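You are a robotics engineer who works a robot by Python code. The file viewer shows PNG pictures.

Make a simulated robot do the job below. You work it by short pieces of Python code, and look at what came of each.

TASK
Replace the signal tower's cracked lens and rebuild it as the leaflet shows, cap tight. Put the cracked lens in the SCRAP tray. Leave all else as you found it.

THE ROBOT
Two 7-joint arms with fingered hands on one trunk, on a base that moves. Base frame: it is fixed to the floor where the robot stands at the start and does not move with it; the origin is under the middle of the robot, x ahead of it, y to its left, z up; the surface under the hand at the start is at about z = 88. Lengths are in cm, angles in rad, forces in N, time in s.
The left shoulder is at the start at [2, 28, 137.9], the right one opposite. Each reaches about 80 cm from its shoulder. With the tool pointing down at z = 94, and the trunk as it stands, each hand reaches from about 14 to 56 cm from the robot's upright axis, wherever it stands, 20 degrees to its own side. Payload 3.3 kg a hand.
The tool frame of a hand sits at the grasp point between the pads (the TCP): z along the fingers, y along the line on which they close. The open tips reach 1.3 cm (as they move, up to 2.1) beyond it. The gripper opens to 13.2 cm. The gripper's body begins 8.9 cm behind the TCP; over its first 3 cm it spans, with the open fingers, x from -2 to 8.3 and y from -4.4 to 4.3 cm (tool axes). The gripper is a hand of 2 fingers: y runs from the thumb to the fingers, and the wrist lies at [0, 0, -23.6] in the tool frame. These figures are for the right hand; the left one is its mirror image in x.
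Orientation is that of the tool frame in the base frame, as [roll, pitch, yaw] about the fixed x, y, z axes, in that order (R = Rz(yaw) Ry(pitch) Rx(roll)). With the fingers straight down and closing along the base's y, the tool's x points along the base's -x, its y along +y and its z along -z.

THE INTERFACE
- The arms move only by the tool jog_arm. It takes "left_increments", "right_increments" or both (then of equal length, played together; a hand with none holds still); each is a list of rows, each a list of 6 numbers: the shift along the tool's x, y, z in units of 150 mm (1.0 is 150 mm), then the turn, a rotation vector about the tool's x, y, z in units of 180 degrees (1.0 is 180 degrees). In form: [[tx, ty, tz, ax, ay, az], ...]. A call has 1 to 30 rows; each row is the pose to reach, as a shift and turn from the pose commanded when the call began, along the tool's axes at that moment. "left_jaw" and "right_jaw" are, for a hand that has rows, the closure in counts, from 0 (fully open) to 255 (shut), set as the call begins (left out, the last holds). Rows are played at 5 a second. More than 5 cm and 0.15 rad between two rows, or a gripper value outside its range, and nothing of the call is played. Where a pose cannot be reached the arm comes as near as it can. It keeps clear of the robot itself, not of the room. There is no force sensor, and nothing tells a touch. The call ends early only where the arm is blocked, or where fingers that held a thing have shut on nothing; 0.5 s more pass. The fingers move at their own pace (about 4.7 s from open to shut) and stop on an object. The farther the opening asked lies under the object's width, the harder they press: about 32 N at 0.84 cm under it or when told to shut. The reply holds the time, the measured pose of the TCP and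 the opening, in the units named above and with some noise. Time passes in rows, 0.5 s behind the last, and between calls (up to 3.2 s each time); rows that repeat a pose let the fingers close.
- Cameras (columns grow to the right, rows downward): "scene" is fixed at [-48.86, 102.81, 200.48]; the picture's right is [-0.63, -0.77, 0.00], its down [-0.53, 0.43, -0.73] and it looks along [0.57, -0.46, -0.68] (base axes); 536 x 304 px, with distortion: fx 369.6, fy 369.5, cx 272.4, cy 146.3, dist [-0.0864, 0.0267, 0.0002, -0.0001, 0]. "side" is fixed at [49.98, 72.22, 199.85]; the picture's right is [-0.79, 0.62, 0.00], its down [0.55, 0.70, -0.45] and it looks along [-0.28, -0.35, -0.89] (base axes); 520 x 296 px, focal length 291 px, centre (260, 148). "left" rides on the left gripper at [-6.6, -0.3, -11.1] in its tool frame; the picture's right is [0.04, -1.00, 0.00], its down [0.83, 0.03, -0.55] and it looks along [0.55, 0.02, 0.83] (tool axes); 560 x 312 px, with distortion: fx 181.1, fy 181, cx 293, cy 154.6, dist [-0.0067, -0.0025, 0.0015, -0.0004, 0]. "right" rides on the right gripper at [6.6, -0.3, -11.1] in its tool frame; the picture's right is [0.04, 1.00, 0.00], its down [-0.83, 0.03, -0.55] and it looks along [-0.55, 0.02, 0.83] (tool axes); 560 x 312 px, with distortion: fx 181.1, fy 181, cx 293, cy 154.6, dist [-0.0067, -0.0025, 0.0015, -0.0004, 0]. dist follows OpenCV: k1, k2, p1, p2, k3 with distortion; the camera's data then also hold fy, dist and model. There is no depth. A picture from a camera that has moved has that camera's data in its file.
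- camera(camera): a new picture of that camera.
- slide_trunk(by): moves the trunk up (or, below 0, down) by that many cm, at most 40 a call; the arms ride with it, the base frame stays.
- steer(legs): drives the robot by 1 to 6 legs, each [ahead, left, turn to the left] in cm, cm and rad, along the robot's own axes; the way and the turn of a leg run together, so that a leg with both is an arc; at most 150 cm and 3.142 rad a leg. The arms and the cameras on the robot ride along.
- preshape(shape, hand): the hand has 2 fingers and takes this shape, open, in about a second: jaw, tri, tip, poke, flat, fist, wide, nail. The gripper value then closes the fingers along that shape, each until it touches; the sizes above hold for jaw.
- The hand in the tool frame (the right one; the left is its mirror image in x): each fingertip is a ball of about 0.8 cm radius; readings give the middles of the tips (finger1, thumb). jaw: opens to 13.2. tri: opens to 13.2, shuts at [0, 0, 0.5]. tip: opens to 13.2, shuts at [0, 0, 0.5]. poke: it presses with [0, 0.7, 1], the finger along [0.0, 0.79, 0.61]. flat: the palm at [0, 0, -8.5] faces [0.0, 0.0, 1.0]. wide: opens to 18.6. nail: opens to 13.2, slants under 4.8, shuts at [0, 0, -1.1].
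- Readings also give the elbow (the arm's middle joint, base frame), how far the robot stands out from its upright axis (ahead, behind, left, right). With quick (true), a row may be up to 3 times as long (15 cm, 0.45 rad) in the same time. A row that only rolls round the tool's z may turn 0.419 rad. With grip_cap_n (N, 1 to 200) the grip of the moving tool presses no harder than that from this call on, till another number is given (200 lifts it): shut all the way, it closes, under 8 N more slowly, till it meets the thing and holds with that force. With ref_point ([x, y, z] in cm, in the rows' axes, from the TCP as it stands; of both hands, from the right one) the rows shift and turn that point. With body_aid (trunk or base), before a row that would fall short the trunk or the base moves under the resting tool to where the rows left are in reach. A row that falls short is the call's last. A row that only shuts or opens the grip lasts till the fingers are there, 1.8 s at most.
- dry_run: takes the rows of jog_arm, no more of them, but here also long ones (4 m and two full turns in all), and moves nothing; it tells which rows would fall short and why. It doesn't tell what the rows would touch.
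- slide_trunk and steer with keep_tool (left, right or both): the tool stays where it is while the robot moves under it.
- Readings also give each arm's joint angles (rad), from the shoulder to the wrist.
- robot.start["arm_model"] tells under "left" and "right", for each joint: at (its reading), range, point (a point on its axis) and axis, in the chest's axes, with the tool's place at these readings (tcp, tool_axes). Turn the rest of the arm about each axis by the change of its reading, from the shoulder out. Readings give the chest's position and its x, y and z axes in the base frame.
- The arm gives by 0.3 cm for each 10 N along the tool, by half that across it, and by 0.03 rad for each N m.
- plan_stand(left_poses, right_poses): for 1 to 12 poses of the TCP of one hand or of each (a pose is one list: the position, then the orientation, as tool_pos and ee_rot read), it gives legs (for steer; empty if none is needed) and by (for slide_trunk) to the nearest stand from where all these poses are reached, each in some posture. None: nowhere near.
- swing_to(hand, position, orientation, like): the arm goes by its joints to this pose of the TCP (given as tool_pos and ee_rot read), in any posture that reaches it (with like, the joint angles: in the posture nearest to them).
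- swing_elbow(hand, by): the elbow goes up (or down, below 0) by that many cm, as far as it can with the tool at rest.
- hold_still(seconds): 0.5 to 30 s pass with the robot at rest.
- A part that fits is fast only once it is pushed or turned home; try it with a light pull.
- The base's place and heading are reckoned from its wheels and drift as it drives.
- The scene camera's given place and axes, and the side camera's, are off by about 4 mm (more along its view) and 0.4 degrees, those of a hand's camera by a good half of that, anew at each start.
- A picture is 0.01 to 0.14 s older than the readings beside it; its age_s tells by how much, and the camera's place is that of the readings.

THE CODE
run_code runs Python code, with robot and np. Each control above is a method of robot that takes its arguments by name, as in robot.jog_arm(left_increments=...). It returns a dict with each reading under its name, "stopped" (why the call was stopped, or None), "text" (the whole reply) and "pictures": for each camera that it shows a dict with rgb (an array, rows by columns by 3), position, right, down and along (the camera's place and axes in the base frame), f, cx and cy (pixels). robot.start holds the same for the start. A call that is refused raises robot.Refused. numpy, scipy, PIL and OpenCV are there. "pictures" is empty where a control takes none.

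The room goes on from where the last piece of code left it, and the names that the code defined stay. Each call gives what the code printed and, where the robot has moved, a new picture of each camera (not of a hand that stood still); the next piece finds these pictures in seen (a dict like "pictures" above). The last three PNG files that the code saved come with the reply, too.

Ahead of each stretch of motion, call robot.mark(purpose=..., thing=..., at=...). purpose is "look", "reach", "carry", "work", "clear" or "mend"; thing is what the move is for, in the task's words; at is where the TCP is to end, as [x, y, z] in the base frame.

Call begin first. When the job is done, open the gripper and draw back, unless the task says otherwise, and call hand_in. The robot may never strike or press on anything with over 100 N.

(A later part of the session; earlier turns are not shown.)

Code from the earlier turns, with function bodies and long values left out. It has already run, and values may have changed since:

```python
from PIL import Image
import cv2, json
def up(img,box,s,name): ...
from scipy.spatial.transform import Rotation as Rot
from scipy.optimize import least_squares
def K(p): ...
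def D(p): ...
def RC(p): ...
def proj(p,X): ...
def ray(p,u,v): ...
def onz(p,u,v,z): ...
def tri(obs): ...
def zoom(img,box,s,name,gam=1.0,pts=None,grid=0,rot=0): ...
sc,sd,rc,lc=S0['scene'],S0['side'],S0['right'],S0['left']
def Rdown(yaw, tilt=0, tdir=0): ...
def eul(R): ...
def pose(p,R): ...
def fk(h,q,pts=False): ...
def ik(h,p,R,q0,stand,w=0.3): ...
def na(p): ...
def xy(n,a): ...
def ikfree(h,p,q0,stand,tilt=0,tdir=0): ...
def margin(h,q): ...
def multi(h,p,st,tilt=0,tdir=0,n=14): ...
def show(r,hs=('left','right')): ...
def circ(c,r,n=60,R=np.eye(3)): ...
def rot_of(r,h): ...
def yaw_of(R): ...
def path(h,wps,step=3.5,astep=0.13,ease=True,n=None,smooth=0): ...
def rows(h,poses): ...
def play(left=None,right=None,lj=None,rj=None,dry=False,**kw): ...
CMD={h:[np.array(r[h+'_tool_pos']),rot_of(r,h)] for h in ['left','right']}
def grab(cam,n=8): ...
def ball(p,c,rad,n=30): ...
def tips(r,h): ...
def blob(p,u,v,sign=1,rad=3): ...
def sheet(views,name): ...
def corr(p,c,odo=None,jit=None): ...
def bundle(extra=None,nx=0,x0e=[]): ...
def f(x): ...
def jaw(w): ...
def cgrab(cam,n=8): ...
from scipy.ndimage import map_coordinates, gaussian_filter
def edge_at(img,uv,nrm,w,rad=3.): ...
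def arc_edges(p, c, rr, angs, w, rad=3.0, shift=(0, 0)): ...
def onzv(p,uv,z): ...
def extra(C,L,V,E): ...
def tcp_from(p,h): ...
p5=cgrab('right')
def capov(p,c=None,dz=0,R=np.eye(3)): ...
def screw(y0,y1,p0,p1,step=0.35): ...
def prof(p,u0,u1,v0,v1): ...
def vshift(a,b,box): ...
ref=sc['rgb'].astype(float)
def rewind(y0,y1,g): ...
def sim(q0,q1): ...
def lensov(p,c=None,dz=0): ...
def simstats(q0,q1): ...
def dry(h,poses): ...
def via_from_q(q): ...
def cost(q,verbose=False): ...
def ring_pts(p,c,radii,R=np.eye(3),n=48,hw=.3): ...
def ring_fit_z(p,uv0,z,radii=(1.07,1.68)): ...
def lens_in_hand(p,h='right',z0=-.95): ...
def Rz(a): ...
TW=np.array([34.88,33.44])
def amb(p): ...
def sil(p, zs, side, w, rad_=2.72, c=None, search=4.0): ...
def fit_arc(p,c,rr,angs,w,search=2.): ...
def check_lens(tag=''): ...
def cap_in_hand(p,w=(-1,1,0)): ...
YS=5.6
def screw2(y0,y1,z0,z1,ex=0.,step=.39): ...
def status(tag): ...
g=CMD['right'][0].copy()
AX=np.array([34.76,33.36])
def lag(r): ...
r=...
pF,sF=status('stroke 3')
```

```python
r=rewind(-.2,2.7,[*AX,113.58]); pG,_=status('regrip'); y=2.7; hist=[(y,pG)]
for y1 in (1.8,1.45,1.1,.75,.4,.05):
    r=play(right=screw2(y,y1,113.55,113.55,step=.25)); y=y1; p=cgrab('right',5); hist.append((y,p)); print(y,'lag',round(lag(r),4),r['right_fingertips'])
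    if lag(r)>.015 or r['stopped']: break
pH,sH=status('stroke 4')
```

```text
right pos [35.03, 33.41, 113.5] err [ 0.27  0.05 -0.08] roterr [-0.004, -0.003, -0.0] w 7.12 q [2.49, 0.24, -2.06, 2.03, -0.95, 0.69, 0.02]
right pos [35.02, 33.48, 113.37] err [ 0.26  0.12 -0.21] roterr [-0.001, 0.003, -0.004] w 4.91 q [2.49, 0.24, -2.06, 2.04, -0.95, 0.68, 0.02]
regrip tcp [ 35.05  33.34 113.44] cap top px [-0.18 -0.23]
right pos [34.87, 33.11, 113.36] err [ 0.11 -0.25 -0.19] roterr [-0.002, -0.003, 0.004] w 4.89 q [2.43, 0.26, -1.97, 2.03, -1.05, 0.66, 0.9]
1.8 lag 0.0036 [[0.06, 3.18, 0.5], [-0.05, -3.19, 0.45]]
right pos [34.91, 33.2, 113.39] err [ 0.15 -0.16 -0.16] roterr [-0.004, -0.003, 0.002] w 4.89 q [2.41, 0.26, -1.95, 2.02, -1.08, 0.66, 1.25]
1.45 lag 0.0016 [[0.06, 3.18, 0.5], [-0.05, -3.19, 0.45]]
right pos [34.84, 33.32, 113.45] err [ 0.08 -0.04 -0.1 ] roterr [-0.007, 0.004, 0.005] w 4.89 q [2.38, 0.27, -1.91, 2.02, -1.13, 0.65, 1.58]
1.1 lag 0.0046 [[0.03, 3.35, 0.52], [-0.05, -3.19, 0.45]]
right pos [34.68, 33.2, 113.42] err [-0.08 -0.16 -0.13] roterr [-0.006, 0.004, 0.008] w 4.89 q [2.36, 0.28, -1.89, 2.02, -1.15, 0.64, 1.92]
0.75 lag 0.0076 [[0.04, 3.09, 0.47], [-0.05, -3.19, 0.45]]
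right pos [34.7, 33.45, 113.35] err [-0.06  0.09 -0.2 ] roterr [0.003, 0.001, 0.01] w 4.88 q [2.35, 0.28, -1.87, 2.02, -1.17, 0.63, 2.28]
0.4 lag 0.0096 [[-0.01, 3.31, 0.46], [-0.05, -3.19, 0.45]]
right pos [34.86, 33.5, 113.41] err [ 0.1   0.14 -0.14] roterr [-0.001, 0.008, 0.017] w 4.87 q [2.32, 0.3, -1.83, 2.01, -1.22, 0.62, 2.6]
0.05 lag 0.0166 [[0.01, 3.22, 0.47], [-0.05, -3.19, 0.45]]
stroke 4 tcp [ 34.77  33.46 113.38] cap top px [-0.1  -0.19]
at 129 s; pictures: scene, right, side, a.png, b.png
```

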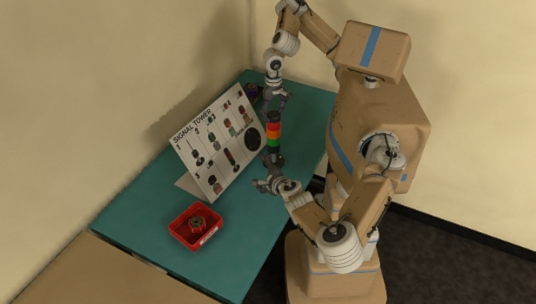

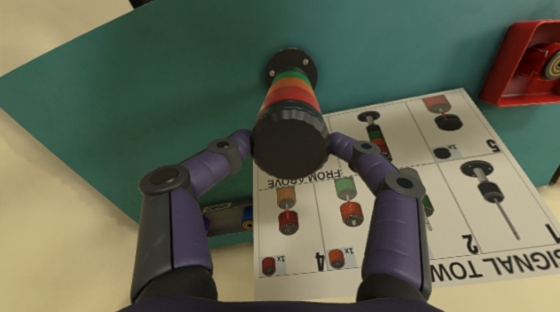

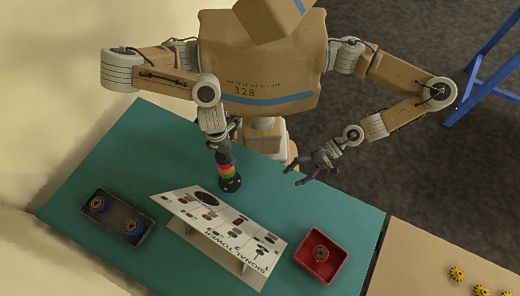

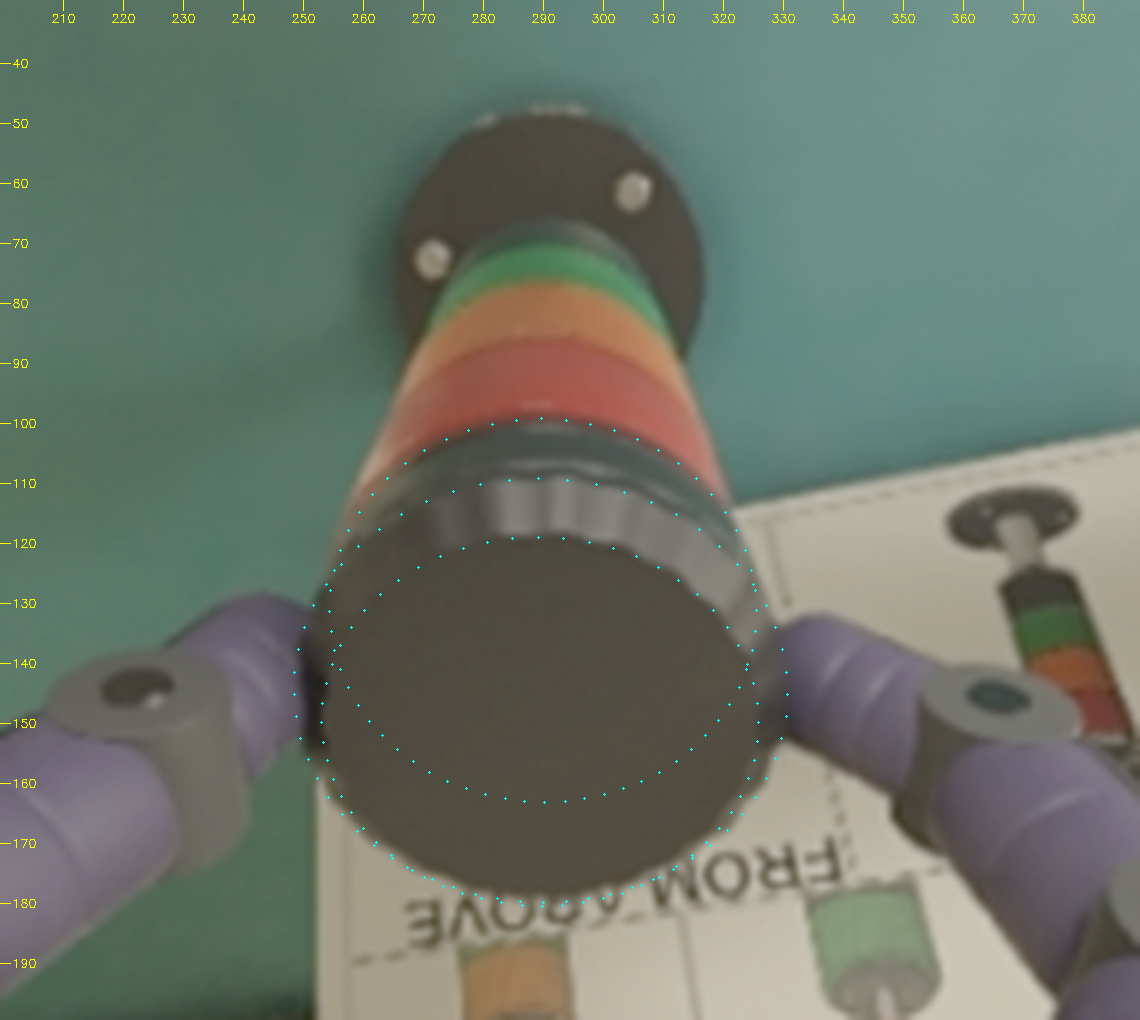

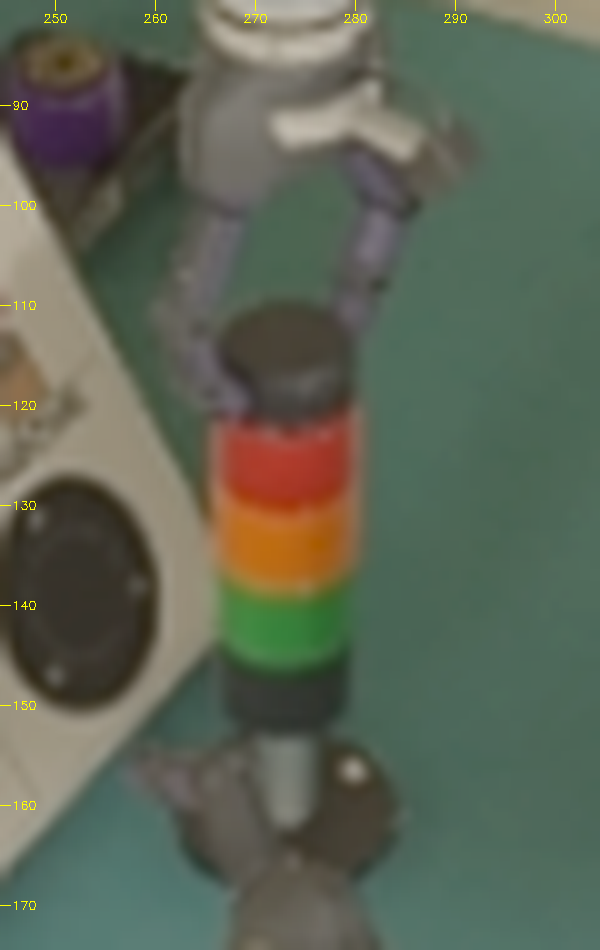

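```python
def ribs(hs,name):
    T=[]
    for y_,p in hs:
        a=p['img'][100:135,250:332].mean(2); a=a-gaussian_filter(a,4); a=np.clip(128+a*9,0,255).astype(np.uint8)
        t=np.array(Image.fromarray(a).resize((82*8,35*8),Image.BICUBIC).convert('RGB')); cv2.putText(t,str(y_),(5,20),0,.7,(255,255,0),2)
        for x in range(0,82,10): cv2.line(t,(x*8+4,250),(x*8+4,280),(0,255,255),1)
        T.append(t)
    if len(T)%2: T.append(0*T[0])
    h=len(T)//2; Image.fromarray(np.hstack([np.vstack(T[:h]),np.vstack(T[h:])])).save(name)
ribs(hist,'a.png')
for y_,p in hist: print(y_,round(float(Rot.from_matrix(tcp_from(p,'right')[1]@Rdown(y_).T).as_rotvec()[2]),4))
```

```text
2.7 -0.0012
1.8 0.0022
1.45 0.0018
1.1 0.0005
0.75 0.0087
0.4 0.0097
0.05 0.0161
at 129 s; pictures: a.png
```

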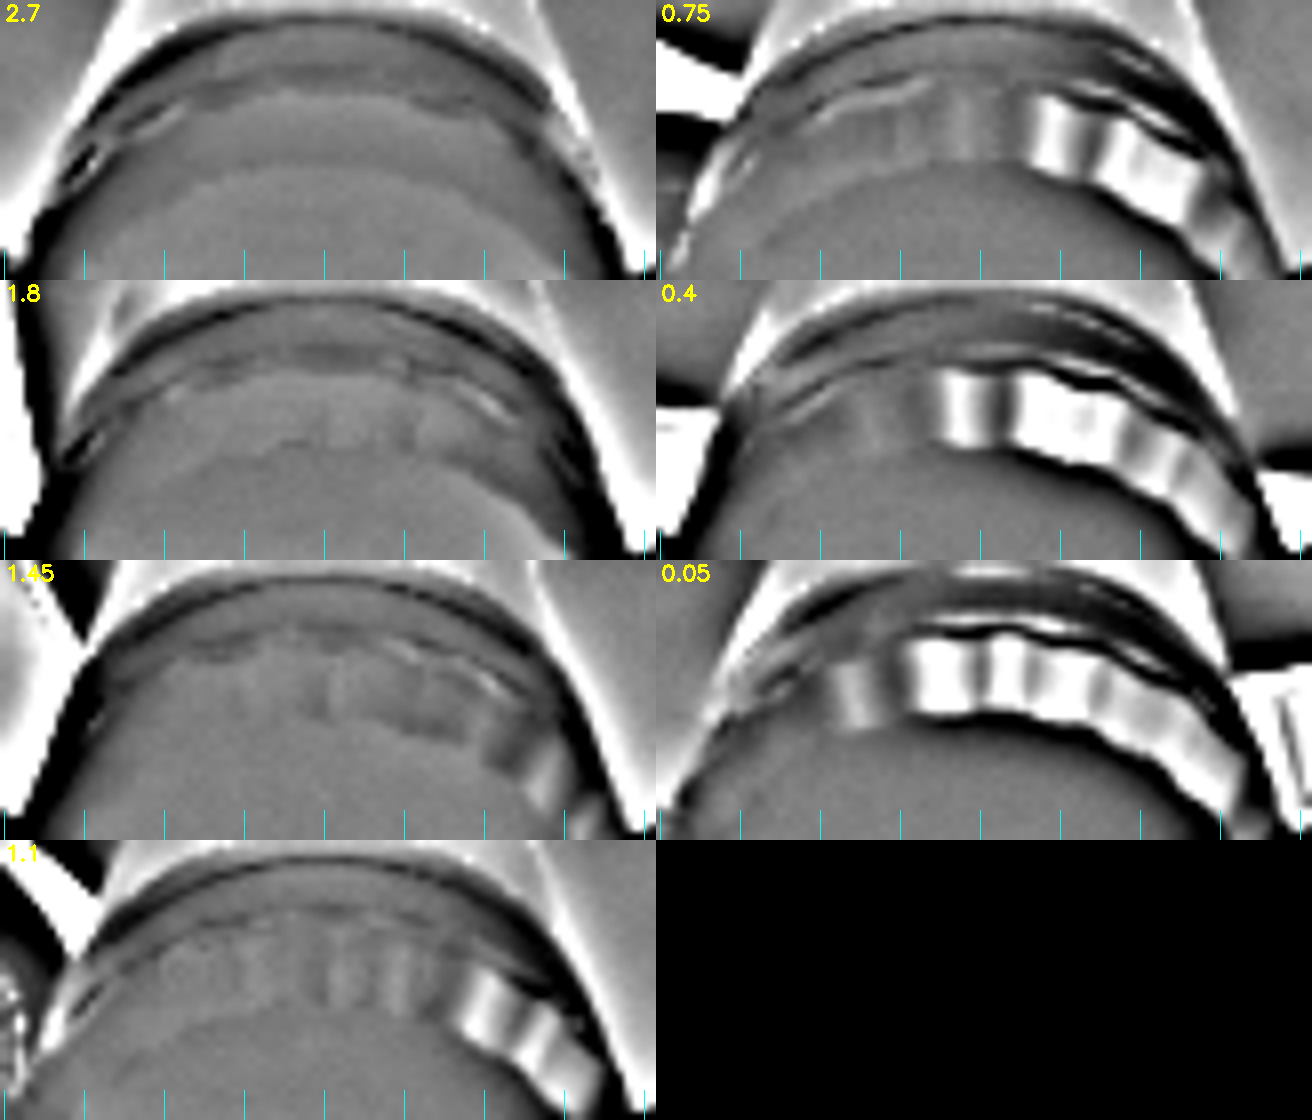

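```python
r=play(right=screw2(.05,-.10,113.55,113.55,step=.1)); p=cgrab('right'); hist.append((-.10,p)); print('lag',round(lag(r),4),round(float(Rot.from_matrix(tcp_from(p,'right')[1]@Rdown(-.1).T).as_rotvec()[2]),4))
ribs([(0.05,pH),(-.1,p),('start -0.2',p5),('stroke3 -0.2',pF)],'a.png')
zoom(p['rgb'],(200,30,390,200),6,'b.png',.55,grid=10)
```

```text
right pos [35.01, 33.33, 113.4] err [ 0.25 -0.03 -0.15] roterr [-0.0, -0.001, 0.018] w 4.85 q [2.31, 0.3, -1.82, 2.01, -1.24, 0.62, 2.74]
lag 0.0184 0.0219
at 130 s; pictures: scene, right, side, a.png, b.png
```

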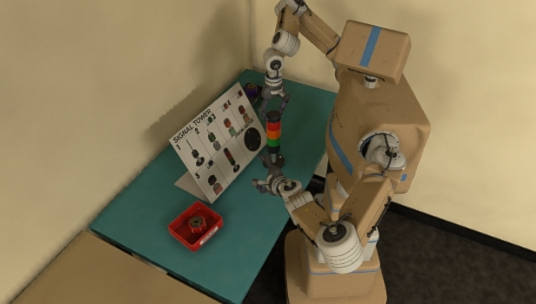

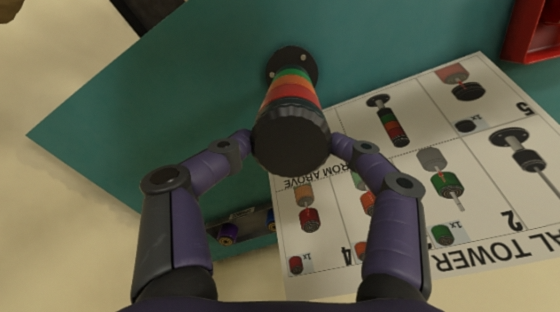

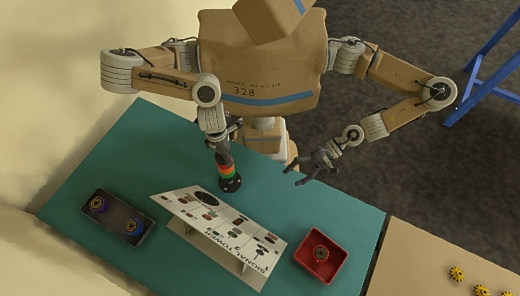

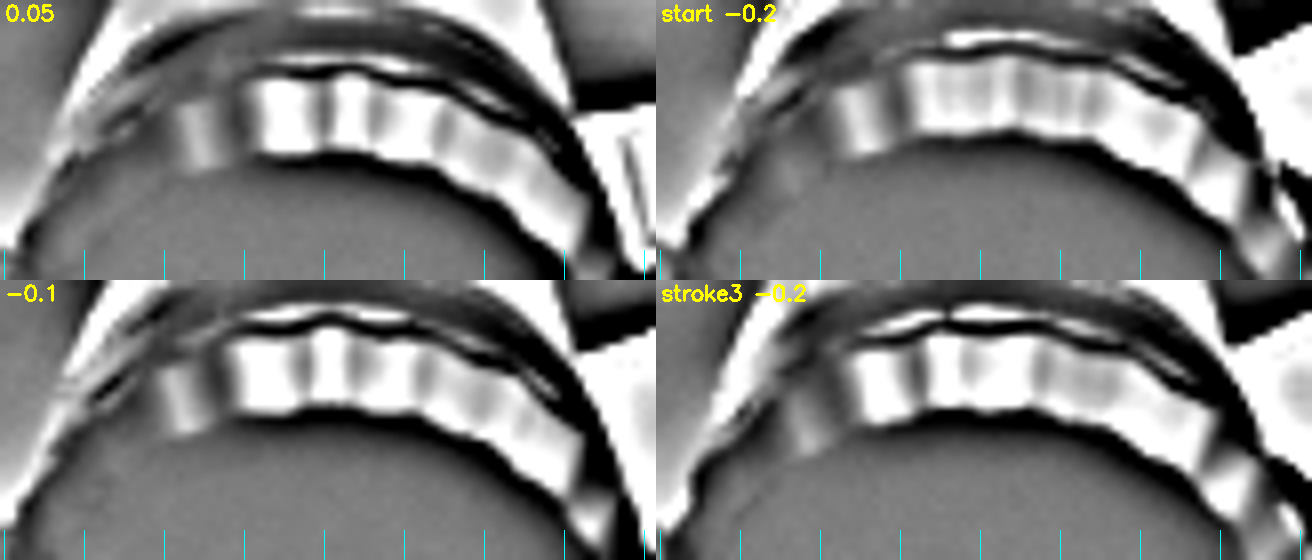

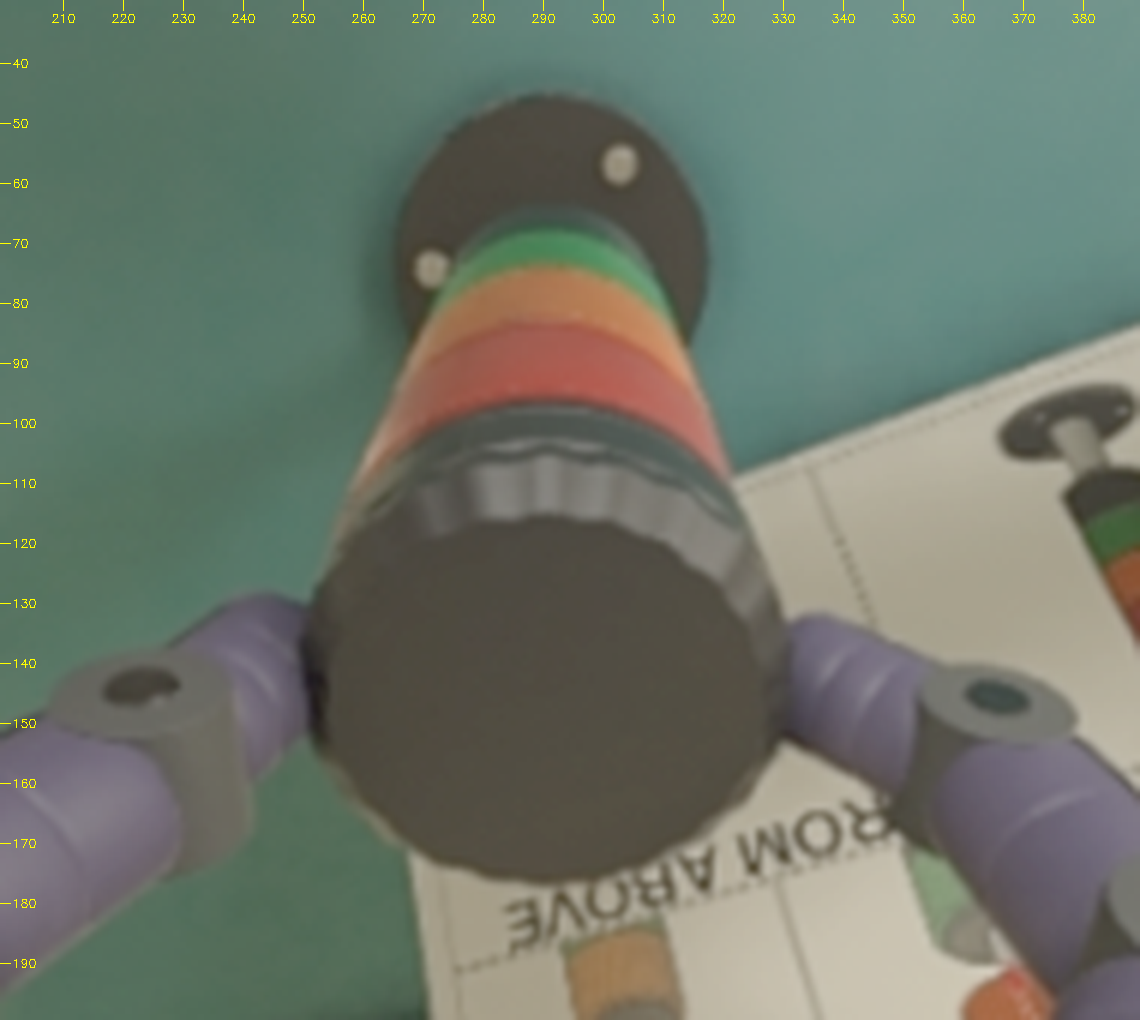

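```python
import matplotlib; matplotlib.use('Agg')
def unwrap(p):
    t,R=tcp_from(p,'right'); z=114.45
    e=arc_edges(p,[*TW,z],2.34,np.arange(135,226,3),[1,1,1],4); e2=arc_edges(p,[*TW,z],2.34,np.arange(-20,50,3),[1,1,1],4)
    Q=onzv(p,np.vstack([e,e2]),z)[0][:,:2]; s=least_squares(lambda x:np.linalg.norm(Q-x[:2],axis=1)-x[2],[*TW,2.34],loss='soft_l1',f_scale=.03); c=s.x[:2]
    th=np.radians(np.arange(110,270,.125)); rows_=[]
    for k in np.linspace(-.3,1.9,110):
        rr=s.x[2]+.4*min(k,1); zz=z-.52*max(0,min(k,1))-1.9*max(0,k-1)
        uv=proj(p,np.c_[c[0]+rr*np.cos(th),c[1]+rr*np.sin(th),0*th+zz]); rows_.append(map_coordinates(p['img'].mean(2),[uv[:,1],uv[:,0]],order=3))
    a=np.array(rows_); a=np.clip((a-15)*4,0,255).astype(np.uint8); return a
T=[]
for y_,p in hist[2:]:
    t=np.array(Image.fromarray(unwrap(p)).convert('RGB')); cv2.putText(t,str(y_),(5,20),0,.7,(255,255,0),2)
    for x in range(0,1280,80): cv2.line(t,(x,0),(x,10),(0,255,255),1)
    T.append(np.repeat(t,2,0)[:190])
Image.fromarray(np.vstack(T)).save('a.png')
```

```text
Traceback (most recent call last):
  File "code72", line 2, in <module>
    import matplotlib; matplotlib.use('Agg')
    ^^^^^^^^^^^^^^^^^
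ModuleNotFoundError: No module named 'matplotlib'
at 130 s; pictures: none, as the robot has not moved
```

```python
def unwrap(p):
    t,R=tcp_from(p,'right'); z=114.45
    e=arc_edges(p,[*TW,z],2.34,np.arange(135,226,3),[1,1,1],4); e2=arc_edges(p,[*TW,z],2.34,np.arange(-20,50,3),[1,1,1],4)
    Q=onzv(p,np.vstack([e,e2]),z)[0][:,:2]; s=least_squares(lambda x:np.linalg.norm(Q-x[:2],axis=1)-x[2],[*TW,2.34],loss='soft_l1',f_scale=.03); c=s.x[:2]
    th=np.radians(np.arange(130,290,.125)); rows_=[]
    for k in np.linspace(-.3,1.9,110):
        rr=s.x[2]+.4*min(k,1); zz=z-.52*max(0,min(k,1))-1.9*max(0,k-1)
        uv=proj(p,np.c_[c[0]+rr*np.cos(th),c[1]+rr*np.sin(th),0*th+zz]); rows_.append(map_coordinates(p['img'].mean(2),[uv[:,1],uv[:,0]],order=3))
    a=np.array(rows_); a=np.clip((a-15)*4,0,255).astype(np.uint8); return a
def unwraps(hs,name):
    T=[]
    for y_,p in hs:
        t=np.array(Image.fromarray(unwrap(p)).convert('RGB')); cv2.putText(t,str(y_),(5,20),0,.7,(255,255,0),2)
        for x in range(0,1280,80): cv2.line(t,(x,0),(x,10),(0,255,255),1)
        T.append(np.repeat(t,2,0)[:190])
    Image.fromarray(np.vstack(T)).save(name)
unwraps(hist[2:],'a.png')
```

```text
at 130 s; pictures: a.png
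```

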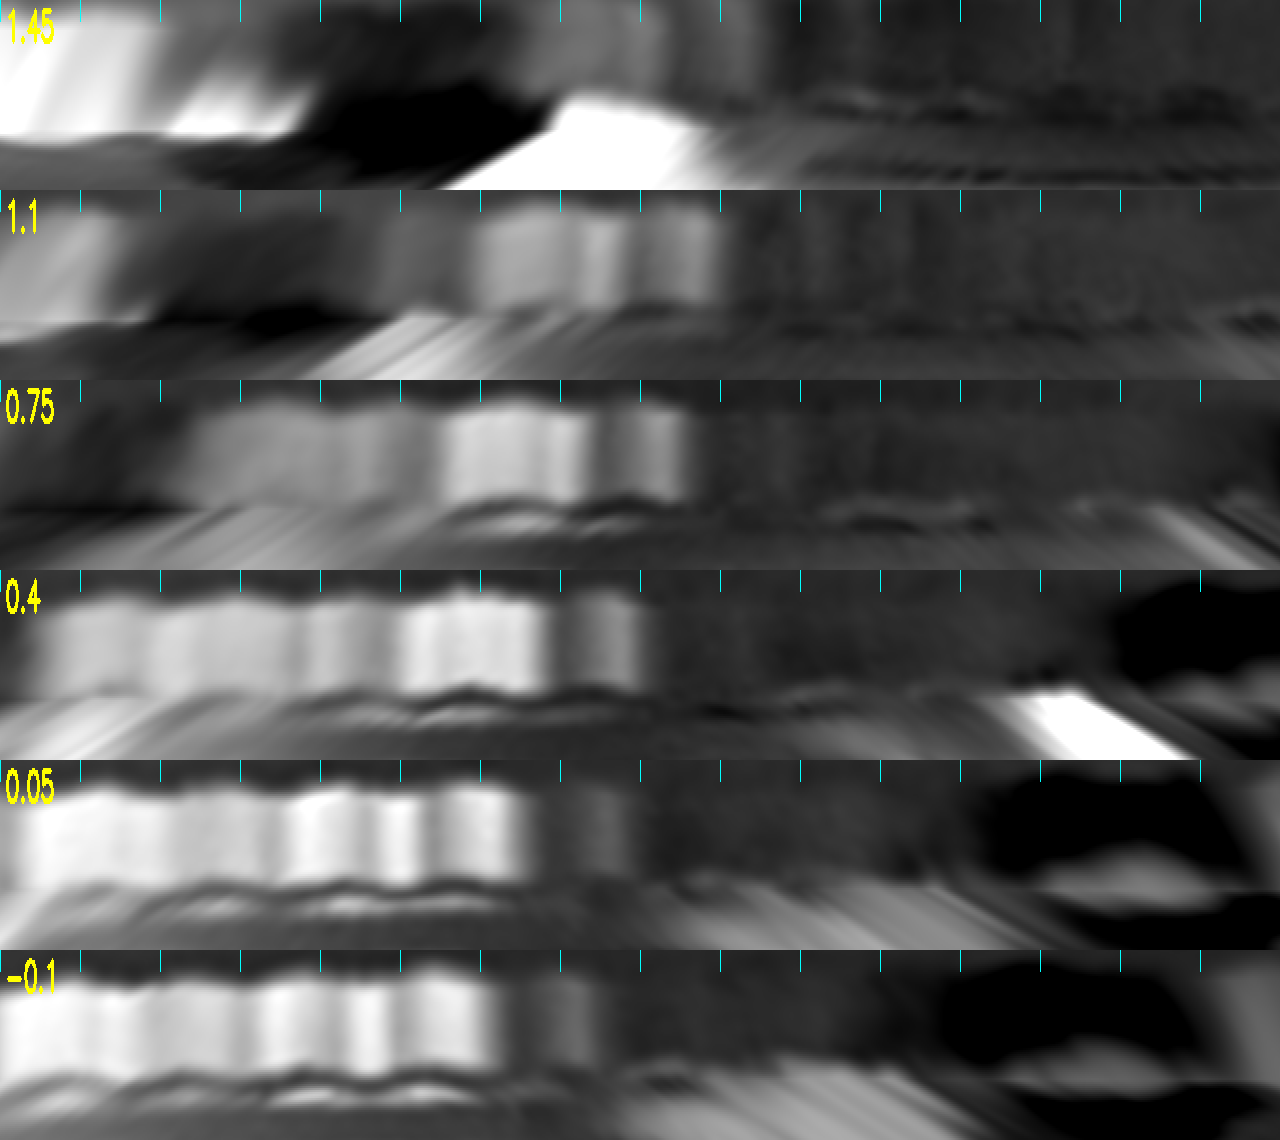

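```python
r=play(right=screw2(-.10,-.25,113.55,113.55,step=.1)); p=cgrab('right'); hist.append((-.25,p)); print('lag',round(lag(r),4),round(float(Rot.from_matrix(tcp_from(p,'right')[1]@Rdown(-.25).T).as_rotvec()[2]),4))
pI,sI=status('final')
unwraps(hist[-3:]+[('start',p5)],'c.png')
```

```text
right pos [35.04, 33.34, 113.43] err [ 0.28 -0.02 -0.12] roterr [-0.0, 0.001, 0.021] w 4.81 q [2.32, 0.3, -1.82, 2.01, -1.23, 0.62, 2.89]
lag 0.0214 0.0218
final tcp [ 35.06  33.35 113.46] cap top px [-0.34 -0.14]
at 131 s; pictures: scene, right, side, a.png, b.png, c.png
```

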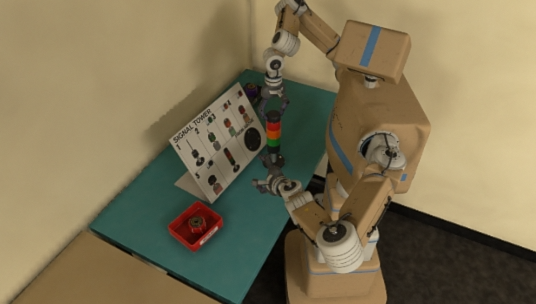

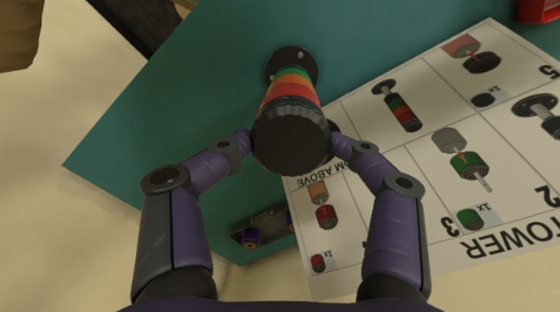

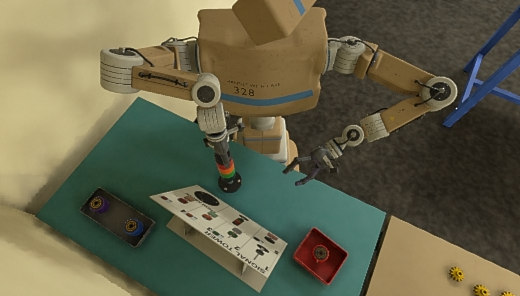

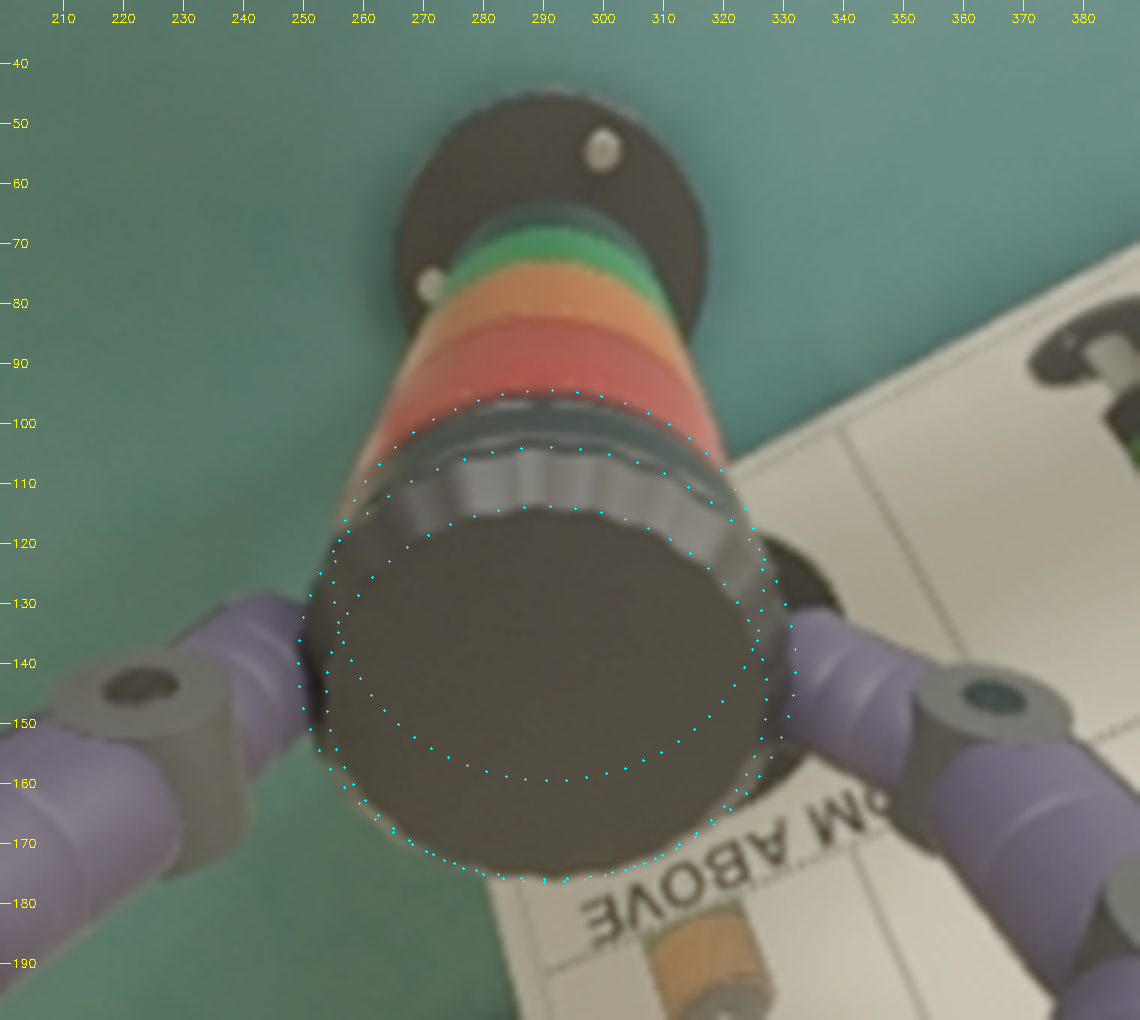

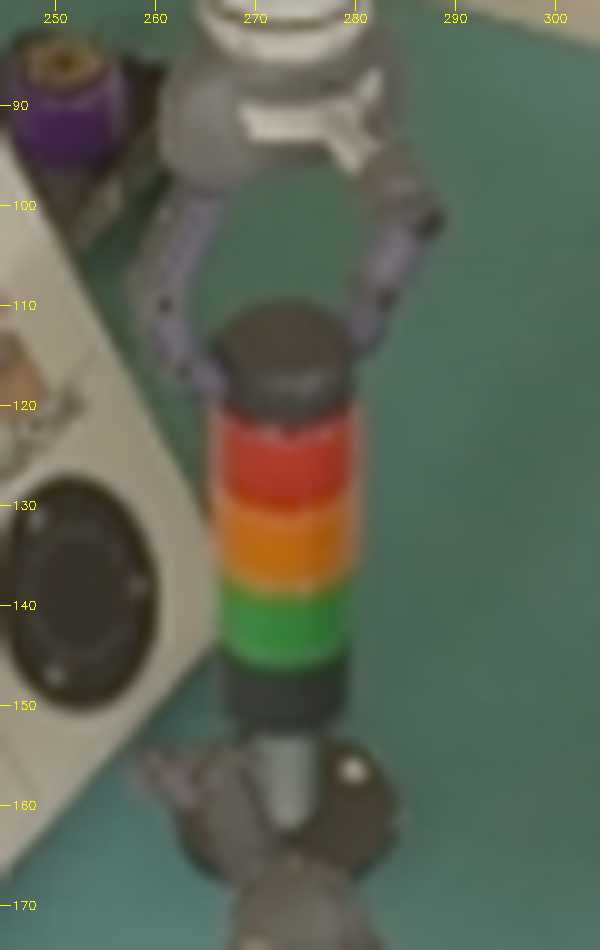

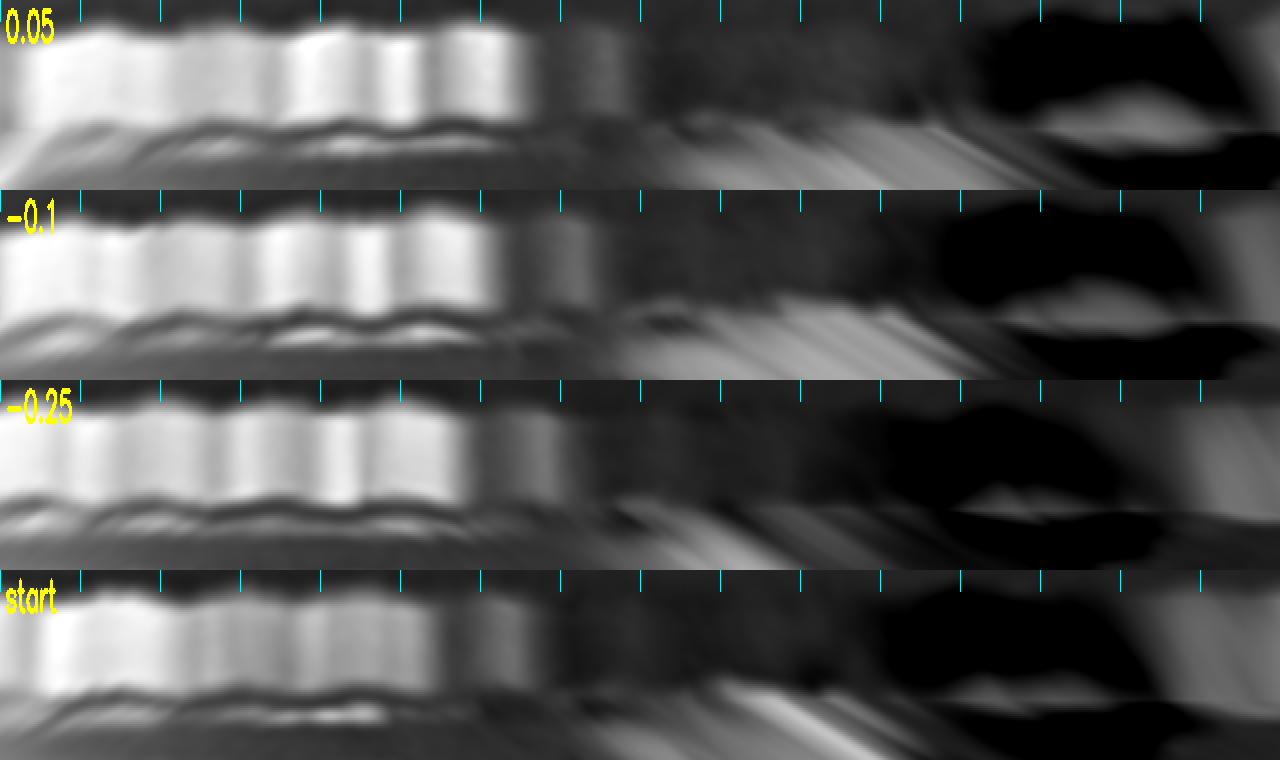

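```python
robot.mark(purpose='clear',thing="signal tower's cap",at=[39,22,124])
pp=[tuple(CMD['right'])]*2+path('right',[([*AX,118.5],Rdown(-.25)),([39,22,124],Rdown(-.2))],step=3,smooth=.6)
tx=dry('right',pp); print(tx)
if 'every' not in tx:
    pp=[tuple(CMD['right'])]*2+path('right',[([*AX,126],Rdown(-.2))],step=3); tx=dry('right',pp); print(tx)
    robot.mark(purpose='clear',thing="signal tower's cap",at=[34.8,33.4,126])
r=play(right=pp,rj=0); show(r)
fs,fd,fr=cgrab('scene'),cgrab('side'),cgrab('right')
print('cap top px',vshift(ref,fs['img'],(268,107,279,113)))
ref2=sd['rgb'].astype(float)
for nm,b in dict(purple=(86,194,108,213),blue=(123,218,144,237),tray=(76,203,90,216),leaflet=(205,240,265,280),scrap=(335,243,352,266),foot=(217,176,243,194)).items(): print(nm,vshift(ref2,fd['img'],b))
zoom(fs['rgb'],(155,70,315,265),6,'a.png',.7); zoom(fd['rgb'],(70,130,360,296),5,'b.png',.7)
```

```text
every row is in reach
right pos [39.2, 22.0, 123.84] err [ 0.2   0.   -0.16] roterr [-0.005, 0.001, 0.003] w 13.09 q [2.78, 0.61, -1.9, 2.18, -1.34, 1.01, 2.65]
stopped: None clock 135.4
left [19.85, 51.93, 107.88] [-2.02, 0.336, -1.882] w 7.42 q [1.69, 1.05, -2.14, 2.35, 0.02, -0.25, -2.15]
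right [39.2, 22.0, 123.84] [-3.136, 0.0, 2.945] w 13.09 q [2.78, 0.61, -1.9, 2.18, -1.34, 1.01, 2.65]
cap top px [-0.3  -0.05]
purple [-0.09  0.06]
blue [-0.11  0.02]
tray [-0.03 -0.05]
leaflet [-0.    0.02]
scrap [-0.1  -0.05]
foot [-0.01 -0.03]
at 135 s; pictures: scene, right, side, a.png, b.png
```

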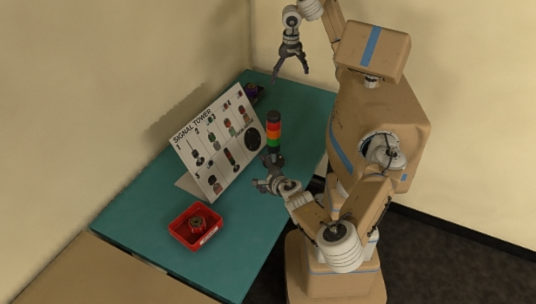

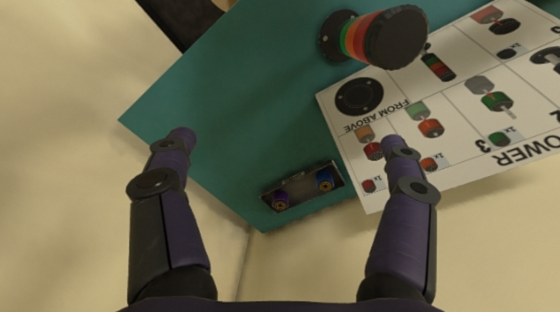

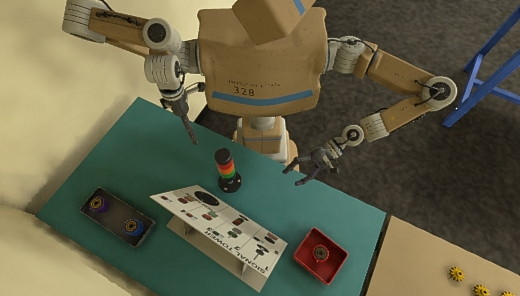

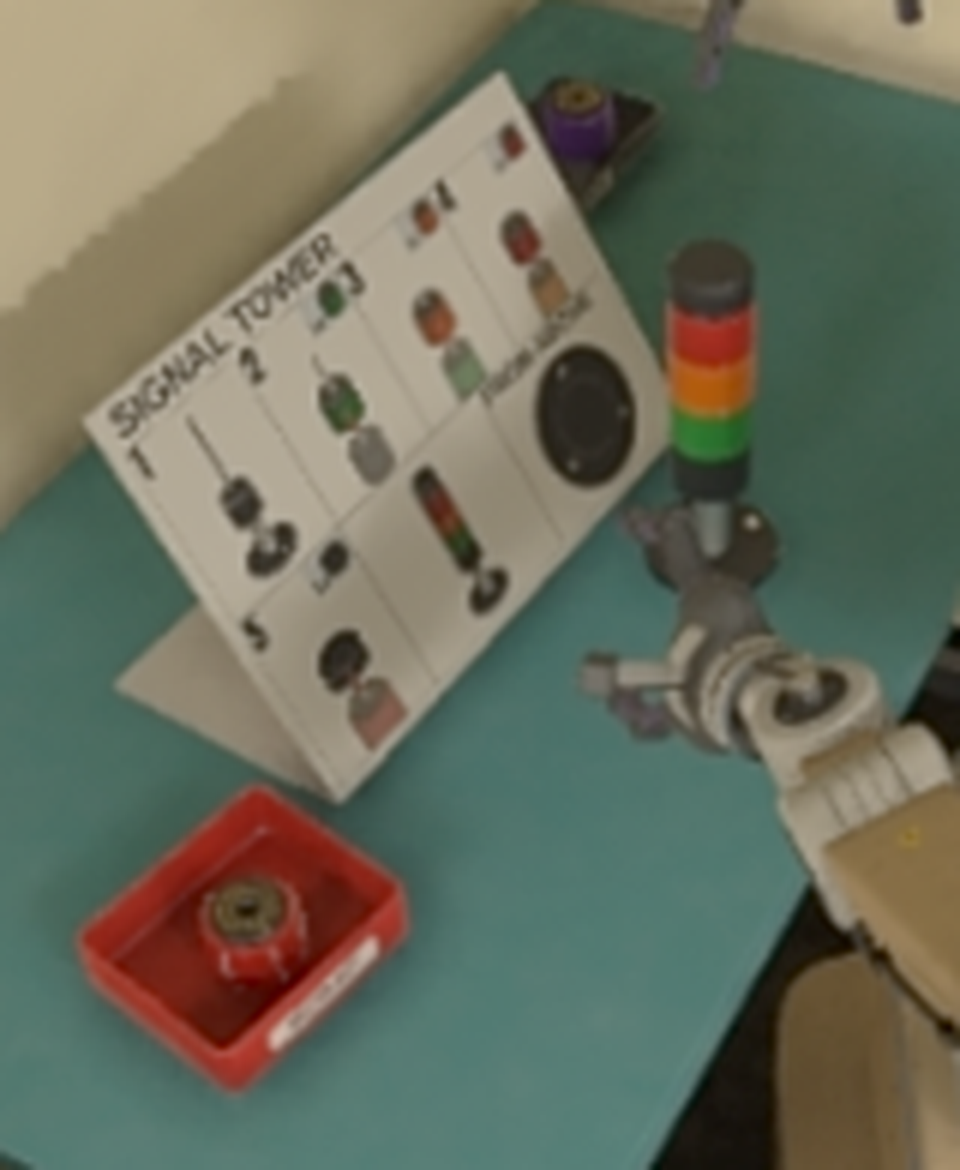

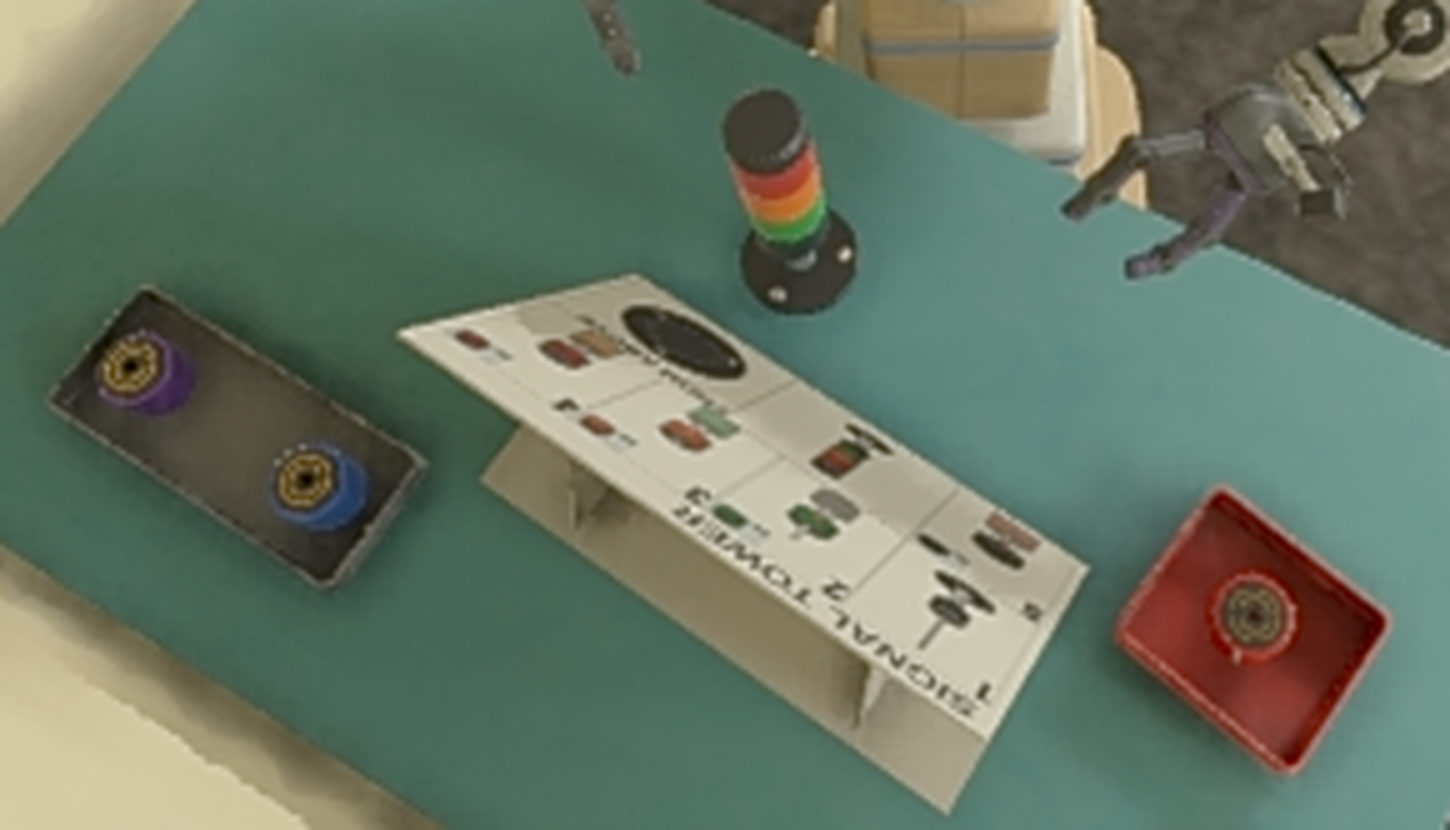

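Request:
hand_in()

```text
Handed in.
```

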